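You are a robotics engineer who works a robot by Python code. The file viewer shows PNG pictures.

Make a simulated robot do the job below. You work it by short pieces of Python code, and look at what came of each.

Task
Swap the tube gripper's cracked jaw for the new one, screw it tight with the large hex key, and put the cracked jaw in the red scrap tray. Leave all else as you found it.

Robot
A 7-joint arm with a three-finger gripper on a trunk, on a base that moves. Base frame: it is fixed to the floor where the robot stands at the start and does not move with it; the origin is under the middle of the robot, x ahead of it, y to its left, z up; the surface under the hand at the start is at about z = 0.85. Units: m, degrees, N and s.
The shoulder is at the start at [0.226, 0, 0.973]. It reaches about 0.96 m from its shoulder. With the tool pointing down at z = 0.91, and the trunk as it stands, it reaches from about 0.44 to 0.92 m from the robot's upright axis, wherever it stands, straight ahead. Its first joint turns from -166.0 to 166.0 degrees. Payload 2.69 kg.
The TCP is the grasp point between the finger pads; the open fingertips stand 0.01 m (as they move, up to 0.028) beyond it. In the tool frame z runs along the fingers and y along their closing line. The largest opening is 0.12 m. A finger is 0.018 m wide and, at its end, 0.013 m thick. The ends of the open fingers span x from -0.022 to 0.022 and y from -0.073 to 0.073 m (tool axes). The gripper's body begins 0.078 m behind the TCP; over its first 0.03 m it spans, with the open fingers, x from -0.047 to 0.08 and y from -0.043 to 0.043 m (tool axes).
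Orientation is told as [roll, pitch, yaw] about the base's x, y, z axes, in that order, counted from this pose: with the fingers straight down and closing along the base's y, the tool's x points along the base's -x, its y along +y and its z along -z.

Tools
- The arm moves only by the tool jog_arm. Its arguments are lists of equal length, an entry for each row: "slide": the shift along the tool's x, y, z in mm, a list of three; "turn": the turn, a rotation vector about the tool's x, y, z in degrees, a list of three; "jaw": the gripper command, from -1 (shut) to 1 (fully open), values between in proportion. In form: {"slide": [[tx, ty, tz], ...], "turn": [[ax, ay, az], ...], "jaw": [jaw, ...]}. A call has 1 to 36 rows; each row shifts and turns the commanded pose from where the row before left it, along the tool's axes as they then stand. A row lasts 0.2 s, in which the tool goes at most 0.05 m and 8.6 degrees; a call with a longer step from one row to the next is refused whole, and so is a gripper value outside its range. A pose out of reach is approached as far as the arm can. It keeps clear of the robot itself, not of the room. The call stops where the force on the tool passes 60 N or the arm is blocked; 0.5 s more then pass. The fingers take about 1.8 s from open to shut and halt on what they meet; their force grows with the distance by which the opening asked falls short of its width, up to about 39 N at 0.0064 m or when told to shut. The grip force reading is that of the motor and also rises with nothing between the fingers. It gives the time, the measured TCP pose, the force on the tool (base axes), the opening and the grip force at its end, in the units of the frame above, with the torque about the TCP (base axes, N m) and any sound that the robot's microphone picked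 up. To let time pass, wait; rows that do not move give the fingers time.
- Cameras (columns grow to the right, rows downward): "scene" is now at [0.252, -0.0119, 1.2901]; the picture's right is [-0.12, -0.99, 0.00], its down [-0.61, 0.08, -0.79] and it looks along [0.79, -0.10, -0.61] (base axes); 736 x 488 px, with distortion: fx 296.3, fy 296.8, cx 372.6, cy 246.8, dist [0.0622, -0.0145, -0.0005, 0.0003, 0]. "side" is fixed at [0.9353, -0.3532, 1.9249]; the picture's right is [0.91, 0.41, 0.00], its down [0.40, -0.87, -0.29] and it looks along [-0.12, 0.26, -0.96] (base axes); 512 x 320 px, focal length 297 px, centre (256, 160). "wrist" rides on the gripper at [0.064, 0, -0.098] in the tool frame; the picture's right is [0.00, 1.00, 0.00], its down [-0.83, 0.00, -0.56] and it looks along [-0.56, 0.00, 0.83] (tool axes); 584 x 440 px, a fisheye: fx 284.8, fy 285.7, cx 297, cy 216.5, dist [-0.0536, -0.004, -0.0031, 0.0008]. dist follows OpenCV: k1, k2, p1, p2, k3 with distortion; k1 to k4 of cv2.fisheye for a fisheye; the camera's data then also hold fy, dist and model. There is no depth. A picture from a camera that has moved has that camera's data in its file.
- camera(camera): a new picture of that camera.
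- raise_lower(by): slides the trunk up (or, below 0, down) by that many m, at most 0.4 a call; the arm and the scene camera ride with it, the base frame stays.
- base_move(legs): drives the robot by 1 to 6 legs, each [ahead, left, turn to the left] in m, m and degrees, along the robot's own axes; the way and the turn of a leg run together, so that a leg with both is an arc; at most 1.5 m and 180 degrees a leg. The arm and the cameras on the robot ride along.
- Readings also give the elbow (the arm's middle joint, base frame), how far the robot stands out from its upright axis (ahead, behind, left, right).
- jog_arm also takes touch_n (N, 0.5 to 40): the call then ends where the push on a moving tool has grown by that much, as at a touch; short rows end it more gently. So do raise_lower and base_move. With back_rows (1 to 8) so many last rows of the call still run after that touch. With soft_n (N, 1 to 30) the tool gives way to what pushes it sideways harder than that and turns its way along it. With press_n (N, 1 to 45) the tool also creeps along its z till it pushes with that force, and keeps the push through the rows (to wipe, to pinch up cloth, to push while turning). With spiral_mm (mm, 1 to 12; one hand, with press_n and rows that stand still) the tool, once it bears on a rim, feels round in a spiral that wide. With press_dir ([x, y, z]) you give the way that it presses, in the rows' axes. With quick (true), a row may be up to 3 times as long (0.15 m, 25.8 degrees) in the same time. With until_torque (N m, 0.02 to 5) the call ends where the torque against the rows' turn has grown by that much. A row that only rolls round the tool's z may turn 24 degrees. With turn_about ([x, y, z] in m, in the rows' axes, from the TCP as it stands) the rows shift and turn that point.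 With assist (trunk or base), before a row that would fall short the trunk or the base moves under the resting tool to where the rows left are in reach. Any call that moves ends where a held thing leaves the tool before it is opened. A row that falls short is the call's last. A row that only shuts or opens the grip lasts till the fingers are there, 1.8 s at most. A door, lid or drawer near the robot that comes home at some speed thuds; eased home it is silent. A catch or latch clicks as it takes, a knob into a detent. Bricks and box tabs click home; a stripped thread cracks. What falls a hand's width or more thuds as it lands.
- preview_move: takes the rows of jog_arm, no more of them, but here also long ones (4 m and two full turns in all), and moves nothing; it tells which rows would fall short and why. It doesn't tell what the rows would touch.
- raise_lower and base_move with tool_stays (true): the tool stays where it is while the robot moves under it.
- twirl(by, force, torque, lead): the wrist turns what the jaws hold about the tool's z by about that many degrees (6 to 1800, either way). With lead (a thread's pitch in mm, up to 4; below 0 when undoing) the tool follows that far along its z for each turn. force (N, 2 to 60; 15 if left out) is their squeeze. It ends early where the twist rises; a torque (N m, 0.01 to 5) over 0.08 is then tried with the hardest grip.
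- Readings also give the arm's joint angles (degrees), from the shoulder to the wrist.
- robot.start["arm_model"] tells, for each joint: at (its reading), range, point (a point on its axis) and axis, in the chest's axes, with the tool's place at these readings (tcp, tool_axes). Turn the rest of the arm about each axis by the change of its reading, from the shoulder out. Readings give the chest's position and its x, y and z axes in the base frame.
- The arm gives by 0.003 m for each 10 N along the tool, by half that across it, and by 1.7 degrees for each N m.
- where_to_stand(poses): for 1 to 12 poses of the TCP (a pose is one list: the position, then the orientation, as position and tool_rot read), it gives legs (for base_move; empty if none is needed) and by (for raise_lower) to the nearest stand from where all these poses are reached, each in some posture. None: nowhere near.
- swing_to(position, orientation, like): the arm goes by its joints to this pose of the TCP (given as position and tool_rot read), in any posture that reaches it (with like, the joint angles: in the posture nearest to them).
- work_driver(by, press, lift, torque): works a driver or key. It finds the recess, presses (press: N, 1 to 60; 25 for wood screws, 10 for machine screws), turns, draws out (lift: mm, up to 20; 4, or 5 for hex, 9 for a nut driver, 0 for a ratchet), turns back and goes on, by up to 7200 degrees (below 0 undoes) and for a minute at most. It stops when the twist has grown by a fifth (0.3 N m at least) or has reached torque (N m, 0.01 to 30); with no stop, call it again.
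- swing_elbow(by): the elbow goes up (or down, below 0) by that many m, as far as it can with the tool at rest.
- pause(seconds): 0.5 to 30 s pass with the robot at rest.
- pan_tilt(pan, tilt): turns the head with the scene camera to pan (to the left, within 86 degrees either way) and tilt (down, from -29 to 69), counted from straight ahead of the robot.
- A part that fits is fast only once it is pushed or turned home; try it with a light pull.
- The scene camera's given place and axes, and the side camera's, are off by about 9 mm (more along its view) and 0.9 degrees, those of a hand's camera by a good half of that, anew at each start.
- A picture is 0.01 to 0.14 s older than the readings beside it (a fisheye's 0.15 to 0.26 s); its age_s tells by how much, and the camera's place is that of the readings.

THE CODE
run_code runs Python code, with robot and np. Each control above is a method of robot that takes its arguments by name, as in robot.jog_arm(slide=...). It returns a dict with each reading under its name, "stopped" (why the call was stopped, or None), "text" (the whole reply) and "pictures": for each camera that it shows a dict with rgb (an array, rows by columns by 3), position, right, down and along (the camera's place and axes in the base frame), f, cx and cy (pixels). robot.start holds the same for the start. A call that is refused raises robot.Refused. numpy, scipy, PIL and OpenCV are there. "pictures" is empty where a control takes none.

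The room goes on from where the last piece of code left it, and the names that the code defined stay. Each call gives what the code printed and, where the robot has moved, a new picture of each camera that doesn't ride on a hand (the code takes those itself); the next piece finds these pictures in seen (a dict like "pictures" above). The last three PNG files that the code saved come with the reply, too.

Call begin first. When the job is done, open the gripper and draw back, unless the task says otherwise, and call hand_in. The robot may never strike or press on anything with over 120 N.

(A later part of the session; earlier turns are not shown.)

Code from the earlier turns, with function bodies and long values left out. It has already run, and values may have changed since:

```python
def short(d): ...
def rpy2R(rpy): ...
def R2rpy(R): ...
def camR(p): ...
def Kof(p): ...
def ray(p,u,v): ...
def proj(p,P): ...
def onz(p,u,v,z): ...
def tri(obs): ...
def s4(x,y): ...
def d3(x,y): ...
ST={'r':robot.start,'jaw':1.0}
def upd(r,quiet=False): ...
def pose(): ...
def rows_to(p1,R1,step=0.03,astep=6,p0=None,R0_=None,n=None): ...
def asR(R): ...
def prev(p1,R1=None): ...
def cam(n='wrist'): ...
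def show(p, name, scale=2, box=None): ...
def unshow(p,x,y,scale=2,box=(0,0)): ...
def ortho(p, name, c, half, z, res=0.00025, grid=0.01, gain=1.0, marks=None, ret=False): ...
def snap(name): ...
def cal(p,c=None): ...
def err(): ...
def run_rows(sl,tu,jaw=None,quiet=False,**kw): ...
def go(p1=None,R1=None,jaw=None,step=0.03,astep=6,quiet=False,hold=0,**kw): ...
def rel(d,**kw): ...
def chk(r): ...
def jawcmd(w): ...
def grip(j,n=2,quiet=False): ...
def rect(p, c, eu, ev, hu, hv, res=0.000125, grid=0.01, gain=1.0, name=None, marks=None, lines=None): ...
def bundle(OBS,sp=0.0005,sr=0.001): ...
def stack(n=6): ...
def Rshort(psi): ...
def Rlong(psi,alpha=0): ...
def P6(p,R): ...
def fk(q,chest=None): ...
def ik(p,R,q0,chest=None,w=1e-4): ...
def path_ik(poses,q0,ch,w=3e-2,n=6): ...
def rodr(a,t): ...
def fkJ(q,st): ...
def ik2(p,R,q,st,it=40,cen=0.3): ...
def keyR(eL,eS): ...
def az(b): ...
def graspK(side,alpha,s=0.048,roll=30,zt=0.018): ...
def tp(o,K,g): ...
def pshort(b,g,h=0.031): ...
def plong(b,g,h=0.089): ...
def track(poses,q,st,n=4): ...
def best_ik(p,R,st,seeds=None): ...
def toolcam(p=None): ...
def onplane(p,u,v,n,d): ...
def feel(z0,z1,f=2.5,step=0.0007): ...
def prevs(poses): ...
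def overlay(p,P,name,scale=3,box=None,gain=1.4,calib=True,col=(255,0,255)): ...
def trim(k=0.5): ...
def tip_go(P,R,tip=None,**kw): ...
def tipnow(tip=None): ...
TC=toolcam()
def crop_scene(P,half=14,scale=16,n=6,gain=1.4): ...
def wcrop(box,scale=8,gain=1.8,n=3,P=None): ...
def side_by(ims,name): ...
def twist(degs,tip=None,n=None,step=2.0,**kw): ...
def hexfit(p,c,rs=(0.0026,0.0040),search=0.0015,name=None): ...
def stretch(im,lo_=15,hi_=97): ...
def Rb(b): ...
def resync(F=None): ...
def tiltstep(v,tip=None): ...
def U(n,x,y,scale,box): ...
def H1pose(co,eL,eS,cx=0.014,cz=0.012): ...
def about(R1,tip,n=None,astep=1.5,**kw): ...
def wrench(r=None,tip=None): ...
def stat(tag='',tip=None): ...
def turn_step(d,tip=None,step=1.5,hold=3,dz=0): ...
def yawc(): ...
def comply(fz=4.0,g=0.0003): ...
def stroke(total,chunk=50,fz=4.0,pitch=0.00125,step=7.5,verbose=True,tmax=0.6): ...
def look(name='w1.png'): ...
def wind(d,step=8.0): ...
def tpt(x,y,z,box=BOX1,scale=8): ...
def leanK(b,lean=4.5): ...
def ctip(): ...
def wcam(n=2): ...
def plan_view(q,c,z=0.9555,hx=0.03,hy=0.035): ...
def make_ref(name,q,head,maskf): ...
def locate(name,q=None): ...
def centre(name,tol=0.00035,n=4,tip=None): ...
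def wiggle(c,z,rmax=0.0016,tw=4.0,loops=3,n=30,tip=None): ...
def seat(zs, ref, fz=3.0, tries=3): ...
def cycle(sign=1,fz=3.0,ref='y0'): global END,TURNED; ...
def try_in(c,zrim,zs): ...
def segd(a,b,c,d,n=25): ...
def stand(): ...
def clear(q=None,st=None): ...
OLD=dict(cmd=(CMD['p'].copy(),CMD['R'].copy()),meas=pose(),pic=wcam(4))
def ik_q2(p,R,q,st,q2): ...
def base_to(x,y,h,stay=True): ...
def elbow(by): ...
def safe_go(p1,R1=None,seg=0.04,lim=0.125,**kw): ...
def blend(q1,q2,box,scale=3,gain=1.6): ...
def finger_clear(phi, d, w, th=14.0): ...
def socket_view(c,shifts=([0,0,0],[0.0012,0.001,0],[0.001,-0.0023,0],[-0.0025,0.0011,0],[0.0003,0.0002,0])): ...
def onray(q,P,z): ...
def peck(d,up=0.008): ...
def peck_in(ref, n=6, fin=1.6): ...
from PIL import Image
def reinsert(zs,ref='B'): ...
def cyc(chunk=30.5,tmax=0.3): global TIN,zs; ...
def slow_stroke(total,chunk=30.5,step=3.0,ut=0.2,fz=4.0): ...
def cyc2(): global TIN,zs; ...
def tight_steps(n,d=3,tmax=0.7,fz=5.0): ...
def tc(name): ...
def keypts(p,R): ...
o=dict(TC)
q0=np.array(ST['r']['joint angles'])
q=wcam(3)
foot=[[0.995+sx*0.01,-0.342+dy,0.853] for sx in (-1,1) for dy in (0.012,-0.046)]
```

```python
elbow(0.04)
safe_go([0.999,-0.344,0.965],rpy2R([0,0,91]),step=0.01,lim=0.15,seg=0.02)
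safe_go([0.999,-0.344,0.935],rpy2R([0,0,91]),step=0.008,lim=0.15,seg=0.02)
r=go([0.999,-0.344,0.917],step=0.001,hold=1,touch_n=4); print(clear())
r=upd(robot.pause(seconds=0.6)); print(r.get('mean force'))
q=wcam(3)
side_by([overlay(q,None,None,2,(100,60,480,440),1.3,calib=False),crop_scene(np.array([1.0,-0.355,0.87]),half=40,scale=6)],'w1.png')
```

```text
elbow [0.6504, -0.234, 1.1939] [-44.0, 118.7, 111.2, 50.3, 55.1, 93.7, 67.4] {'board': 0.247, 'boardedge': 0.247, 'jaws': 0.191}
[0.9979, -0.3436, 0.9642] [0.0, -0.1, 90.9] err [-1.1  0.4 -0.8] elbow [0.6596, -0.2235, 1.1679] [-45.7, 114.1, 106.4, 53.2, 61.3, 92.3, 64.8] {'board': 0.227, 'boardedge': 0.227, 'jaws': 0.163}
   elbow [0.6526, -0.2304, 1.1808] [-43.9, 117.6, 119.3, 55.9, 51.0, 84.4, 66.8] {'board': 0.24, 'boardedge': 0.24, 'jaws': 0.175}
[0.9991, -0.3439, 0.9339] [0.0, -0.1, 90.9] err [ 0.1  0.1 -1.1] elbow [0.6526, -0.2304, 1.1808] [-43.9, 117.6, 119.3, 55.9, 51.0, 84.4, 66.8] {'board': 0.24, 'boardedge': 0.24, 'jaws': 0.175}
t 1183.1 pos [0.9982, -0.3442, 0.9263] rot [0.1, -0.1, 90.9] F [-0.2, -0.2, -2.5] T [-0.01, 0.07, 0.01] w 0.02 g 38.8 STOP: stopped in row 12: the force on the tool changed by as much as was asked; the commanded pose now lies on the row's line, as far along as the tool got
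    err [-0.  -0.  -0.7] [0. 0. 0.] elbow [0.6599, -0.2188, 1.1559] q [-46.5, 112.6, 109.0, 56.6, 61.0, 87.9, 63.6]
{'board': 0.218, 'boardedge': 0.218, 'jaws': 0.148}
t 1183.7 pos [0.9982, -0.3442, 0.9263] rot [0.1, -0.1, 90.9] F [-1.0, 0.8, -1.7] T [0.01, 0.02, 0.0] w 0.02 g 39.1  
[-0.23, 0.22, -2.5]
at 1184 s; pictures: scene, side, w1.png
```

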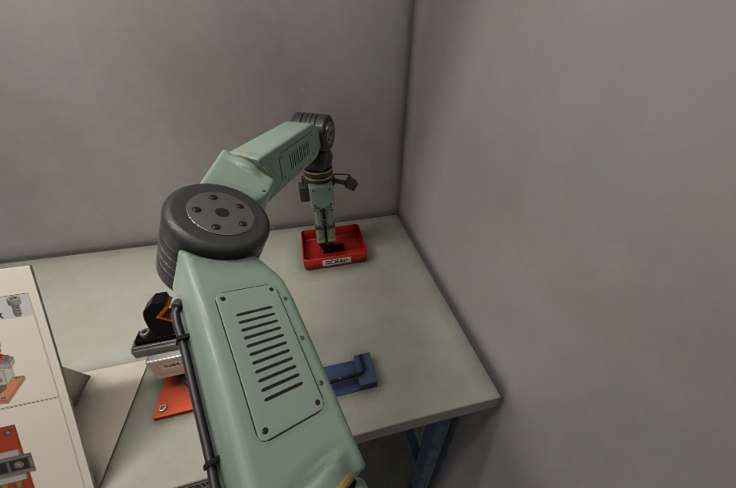

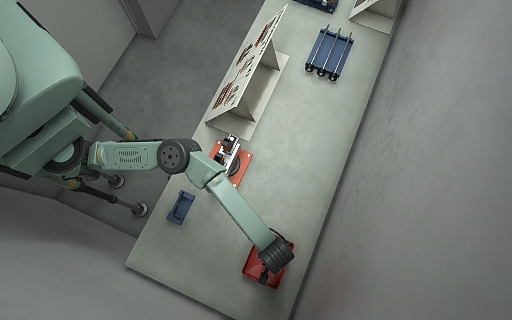

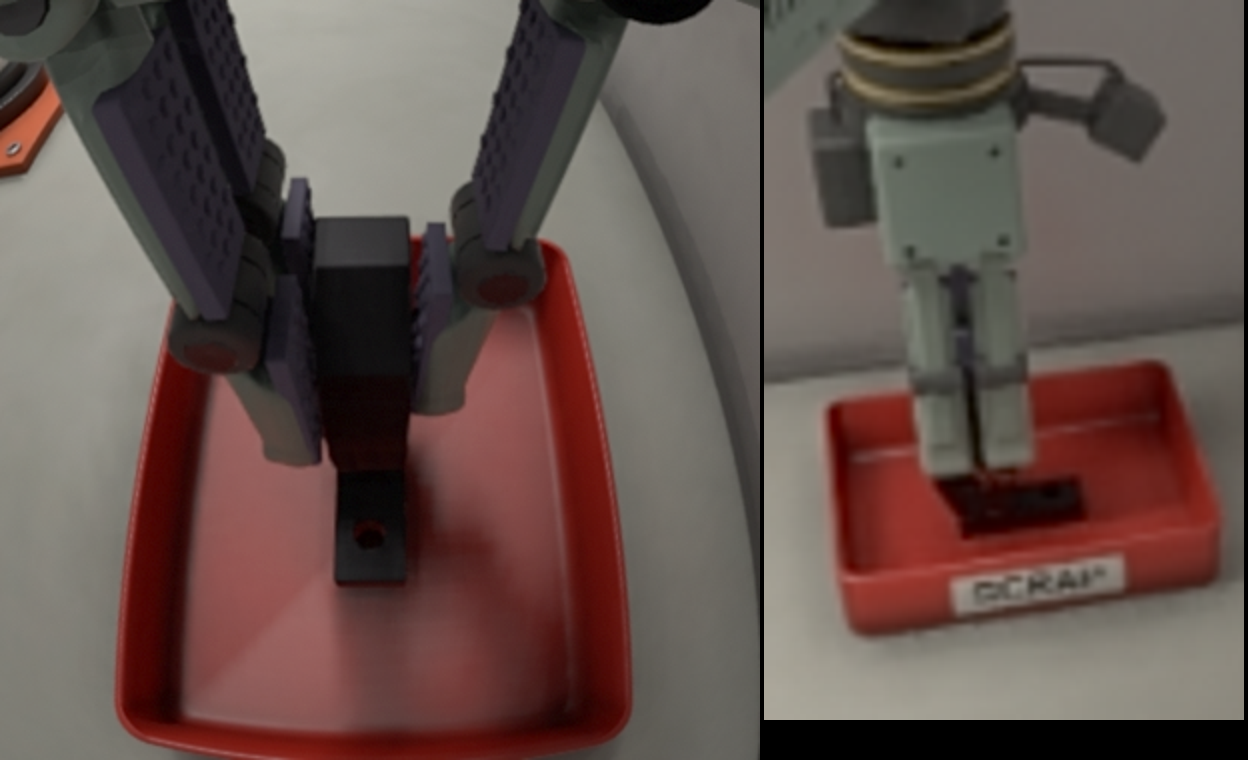

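```python
r=rel([0,0,-0.0018],step=0.0006,hold=3); print(r.get('mean force'))
grip(jawcmd(0.024),2); grip(jawcmd(0.045),2)
q=wcam(3); a=overlay(q,None,None,2,(100,60,480,440),1.3,calib=False)
chk(rel([0,0,0.05],step=0.008,hold=0,quiet=True)); safe_go([0.995,-0.344,1.05],step=0.015,lim=0.15,hold=1)
q=wcam(3)
side_by([a,overlay(q,None,None,2,(100,60,480,440),1.3,calib=False)],'w1.png')
```

```text
t 1185.1 pos [0.9978, -0.3434, 0.9261] rot [0.1, -0.1, 90.9] F [-0.4, -0.4, 0.3] T [0.0, 0.01, -0.02] w 0.02 g 38.7  
    err [-0.4  0.8  0.9] [0. 0. 0.] elbow [0.6616, -0.2194, 1.1584] q [-46.4, 112.5, 109.0, 56.4, 61.0, 87.9, 63.8]
[-0.22, -0.03, -0.21]
t 1186.3 pos [0.9979, -0.3434, 0.9261] rot [0.1, -0.1, 90.9] F [0.5, 0.8, -0.3] T [0.0, -0.01, 0.01] w 0.0241 g 0.1  
t 1187.3 pos [0.9979, -0.3434, 0.9261] rot [0.1, -0.1, 90.9] F [0.5, -0.2, 0.2] T [-0.04, 0.01, -0.02] w 0.0451 g 0.0  
[0.9932, -0.3427, 1.05] [0.1, -0.1, 90.9] err [-1.8  1.3  0. ] elbow [0.6538, -0.2571, 1.193] [-40.9, 118.7, 105.9, 41.5, 59.4, 101.7, 69.7] {'board': 0.264, 'boardedge': 0.264, 'jaws': 0.202}
at 1191 s; pictures: scene, side, w1.png
```

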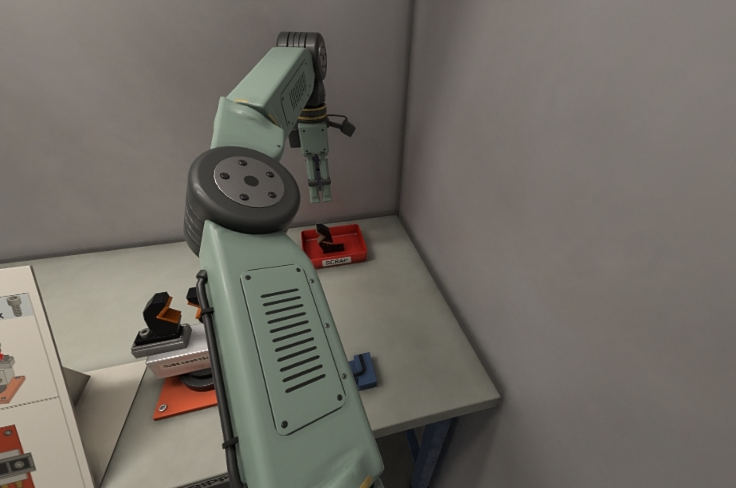

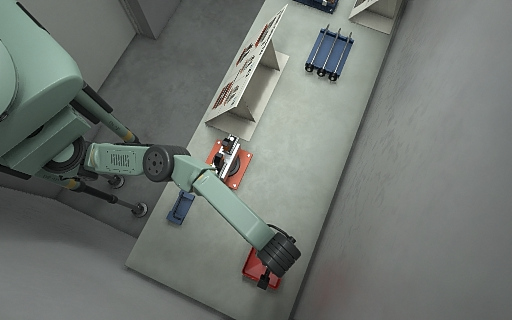

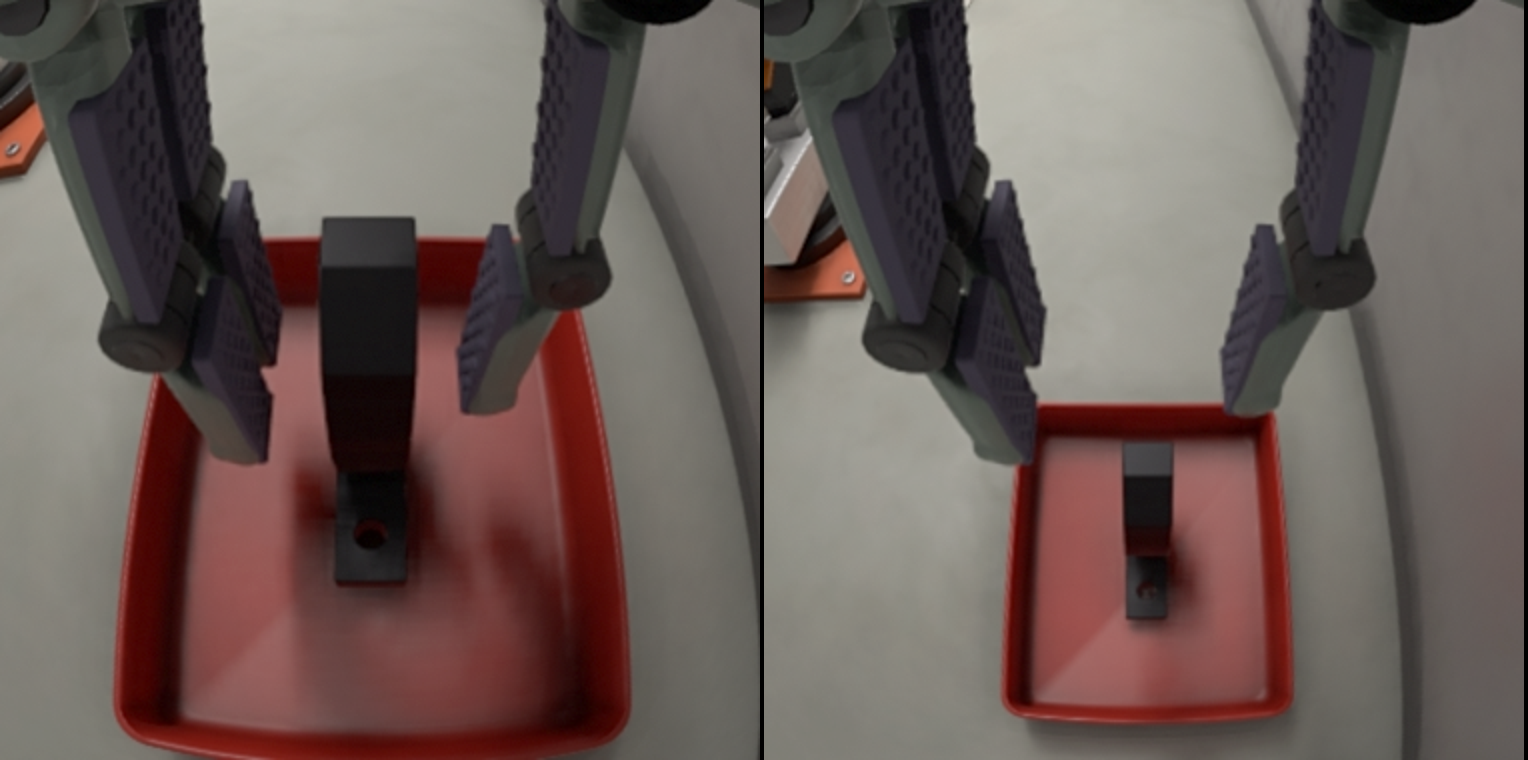

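```python
safe_go([0.84,-0.36,1.10],rpy2R([0,0,91]),lim=0.15)
base_to(0.0,-0.25,-12)
safe_go([0.72,-0.37,1.12],rpy2R([0,0,91]),lim=0.15,jaw=1.0)
upd(robot.pause(seconds=2))
q=wcam(3); Image.fromarray(overlay(q,None,None,2,None,1.3,calib=False)).save('w1.png')
s0=robot.start['pictures']['side']['rgb']; s1=np.mean([cam('side')['rgb'].astype(float) for i in range(4)],0).astype(np.uint8)
cr=lambda a:np.array(Image.fromarray(a[0:320,140:420]).resize((840,960),Image.BICUBIC))
side_by([cr(s0),cr(s1)],'cmp.png')
side_by([crop_scene(np.array([0.724,-0.12,0.95]),half=50,scale=6),crop_scene(np.array([1.0,-0.355,0.87]),half=40,scale=6)],'c2.png')
```

```text
[0.8395, -0.3576, 1.0991] [-0.1, 0.2, 90.9] err [-0.5  2.4 -0.9] elbow [0.5745, -0.137, 1.2226] [-67.2, 120.5, 75.4, 84.3, 59.9, 105.2, 44.1] {'board': 0.216, 'boardedge': 0.216, 'jaws': 0.233}
t 1200.0 pos [0.8394, -0.3585, 1.0992] rot [-0.1, -0.1, 91.0] F [-0.5, -0.7, -0.1] T [0.01, 0.0, 0.01] w 0.0451 g 0.1  
    [-32.7, 117.6, 87.7, 46.3, 70.8, 110.3, 59.1] [-0.0013, -0.2556, -12.0] [0.5331, -0.224, 1.1989] head pan, tilt: [7.9, 38.1] {'board': 0.294, 'boardedge': 0.294, 'jaws': 0.255}
[0.7203, -0.3706, 1.1188] [-0.1, 0.0, 91.1] err [ 0.3 -0.6 -1.2] elbow [0.4768, -0.1372, 1.2305] [-51.6, 121.7, 75.5, 79.7, 59.8, 107.6, 39.7] {'board': 0.293, 'boardedge': 0.293, 'jaws': 0.298}
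t 1205.6 pos [0.7201, -0.3706, 1.1188] rot [0.1, 0.1, 91.3] F [0.2, 0.3, -0.9] T [-0.01, 0.02, 0.0] w 0.12 g 0.1
at 1206 s; pictures: scene, side, w1.png, cmp.png, c2.png
```

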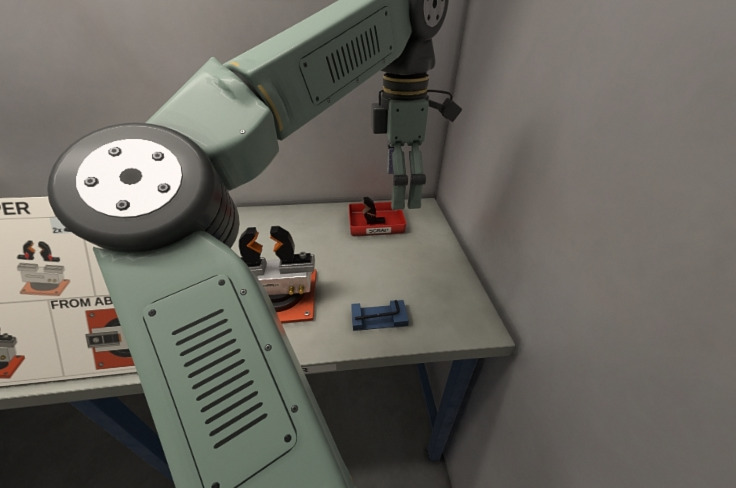

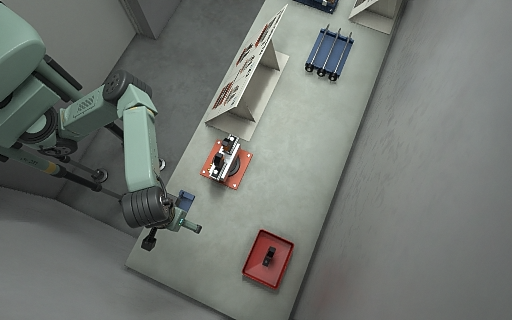

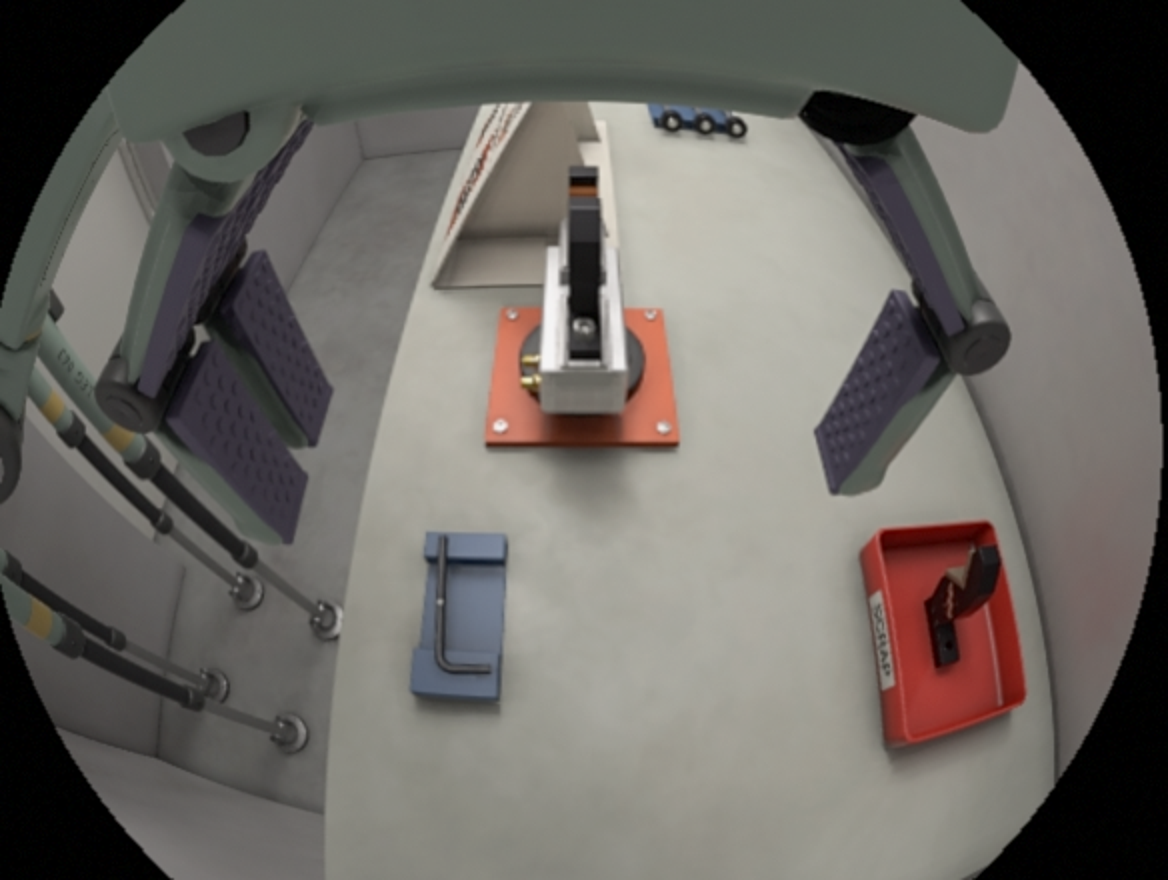

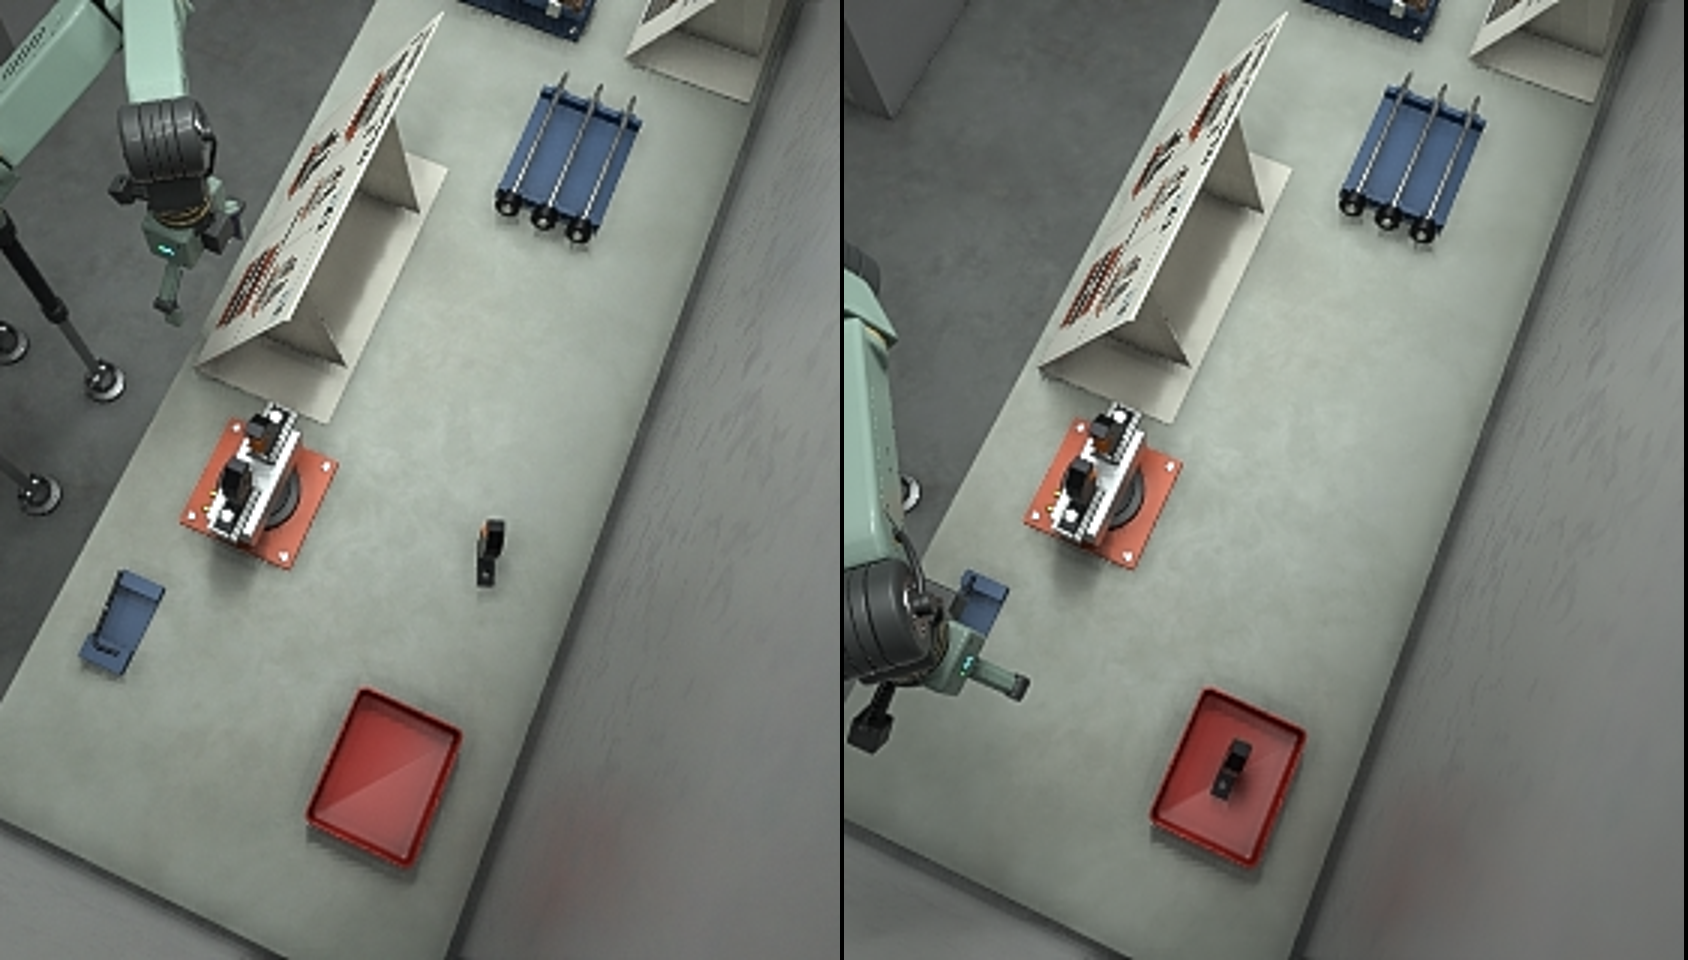

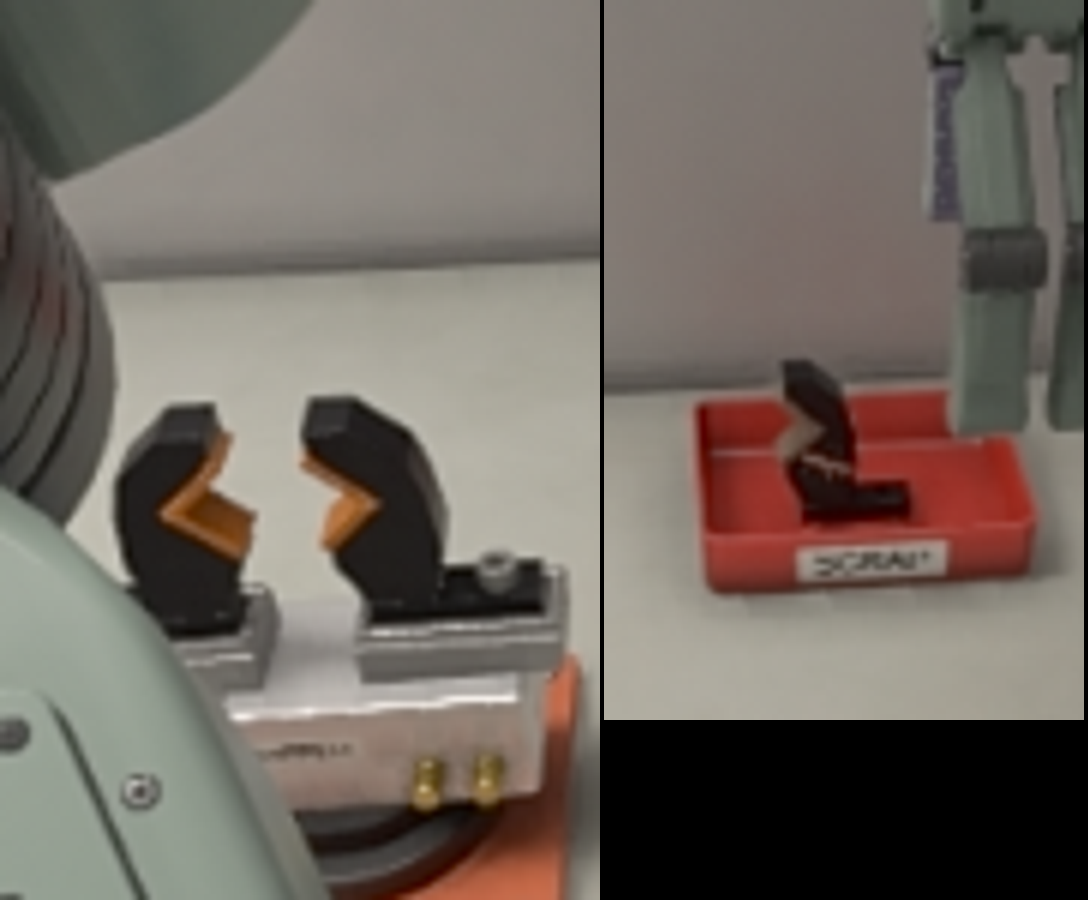

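Request:
hand_in()

```text
Handed in.
```

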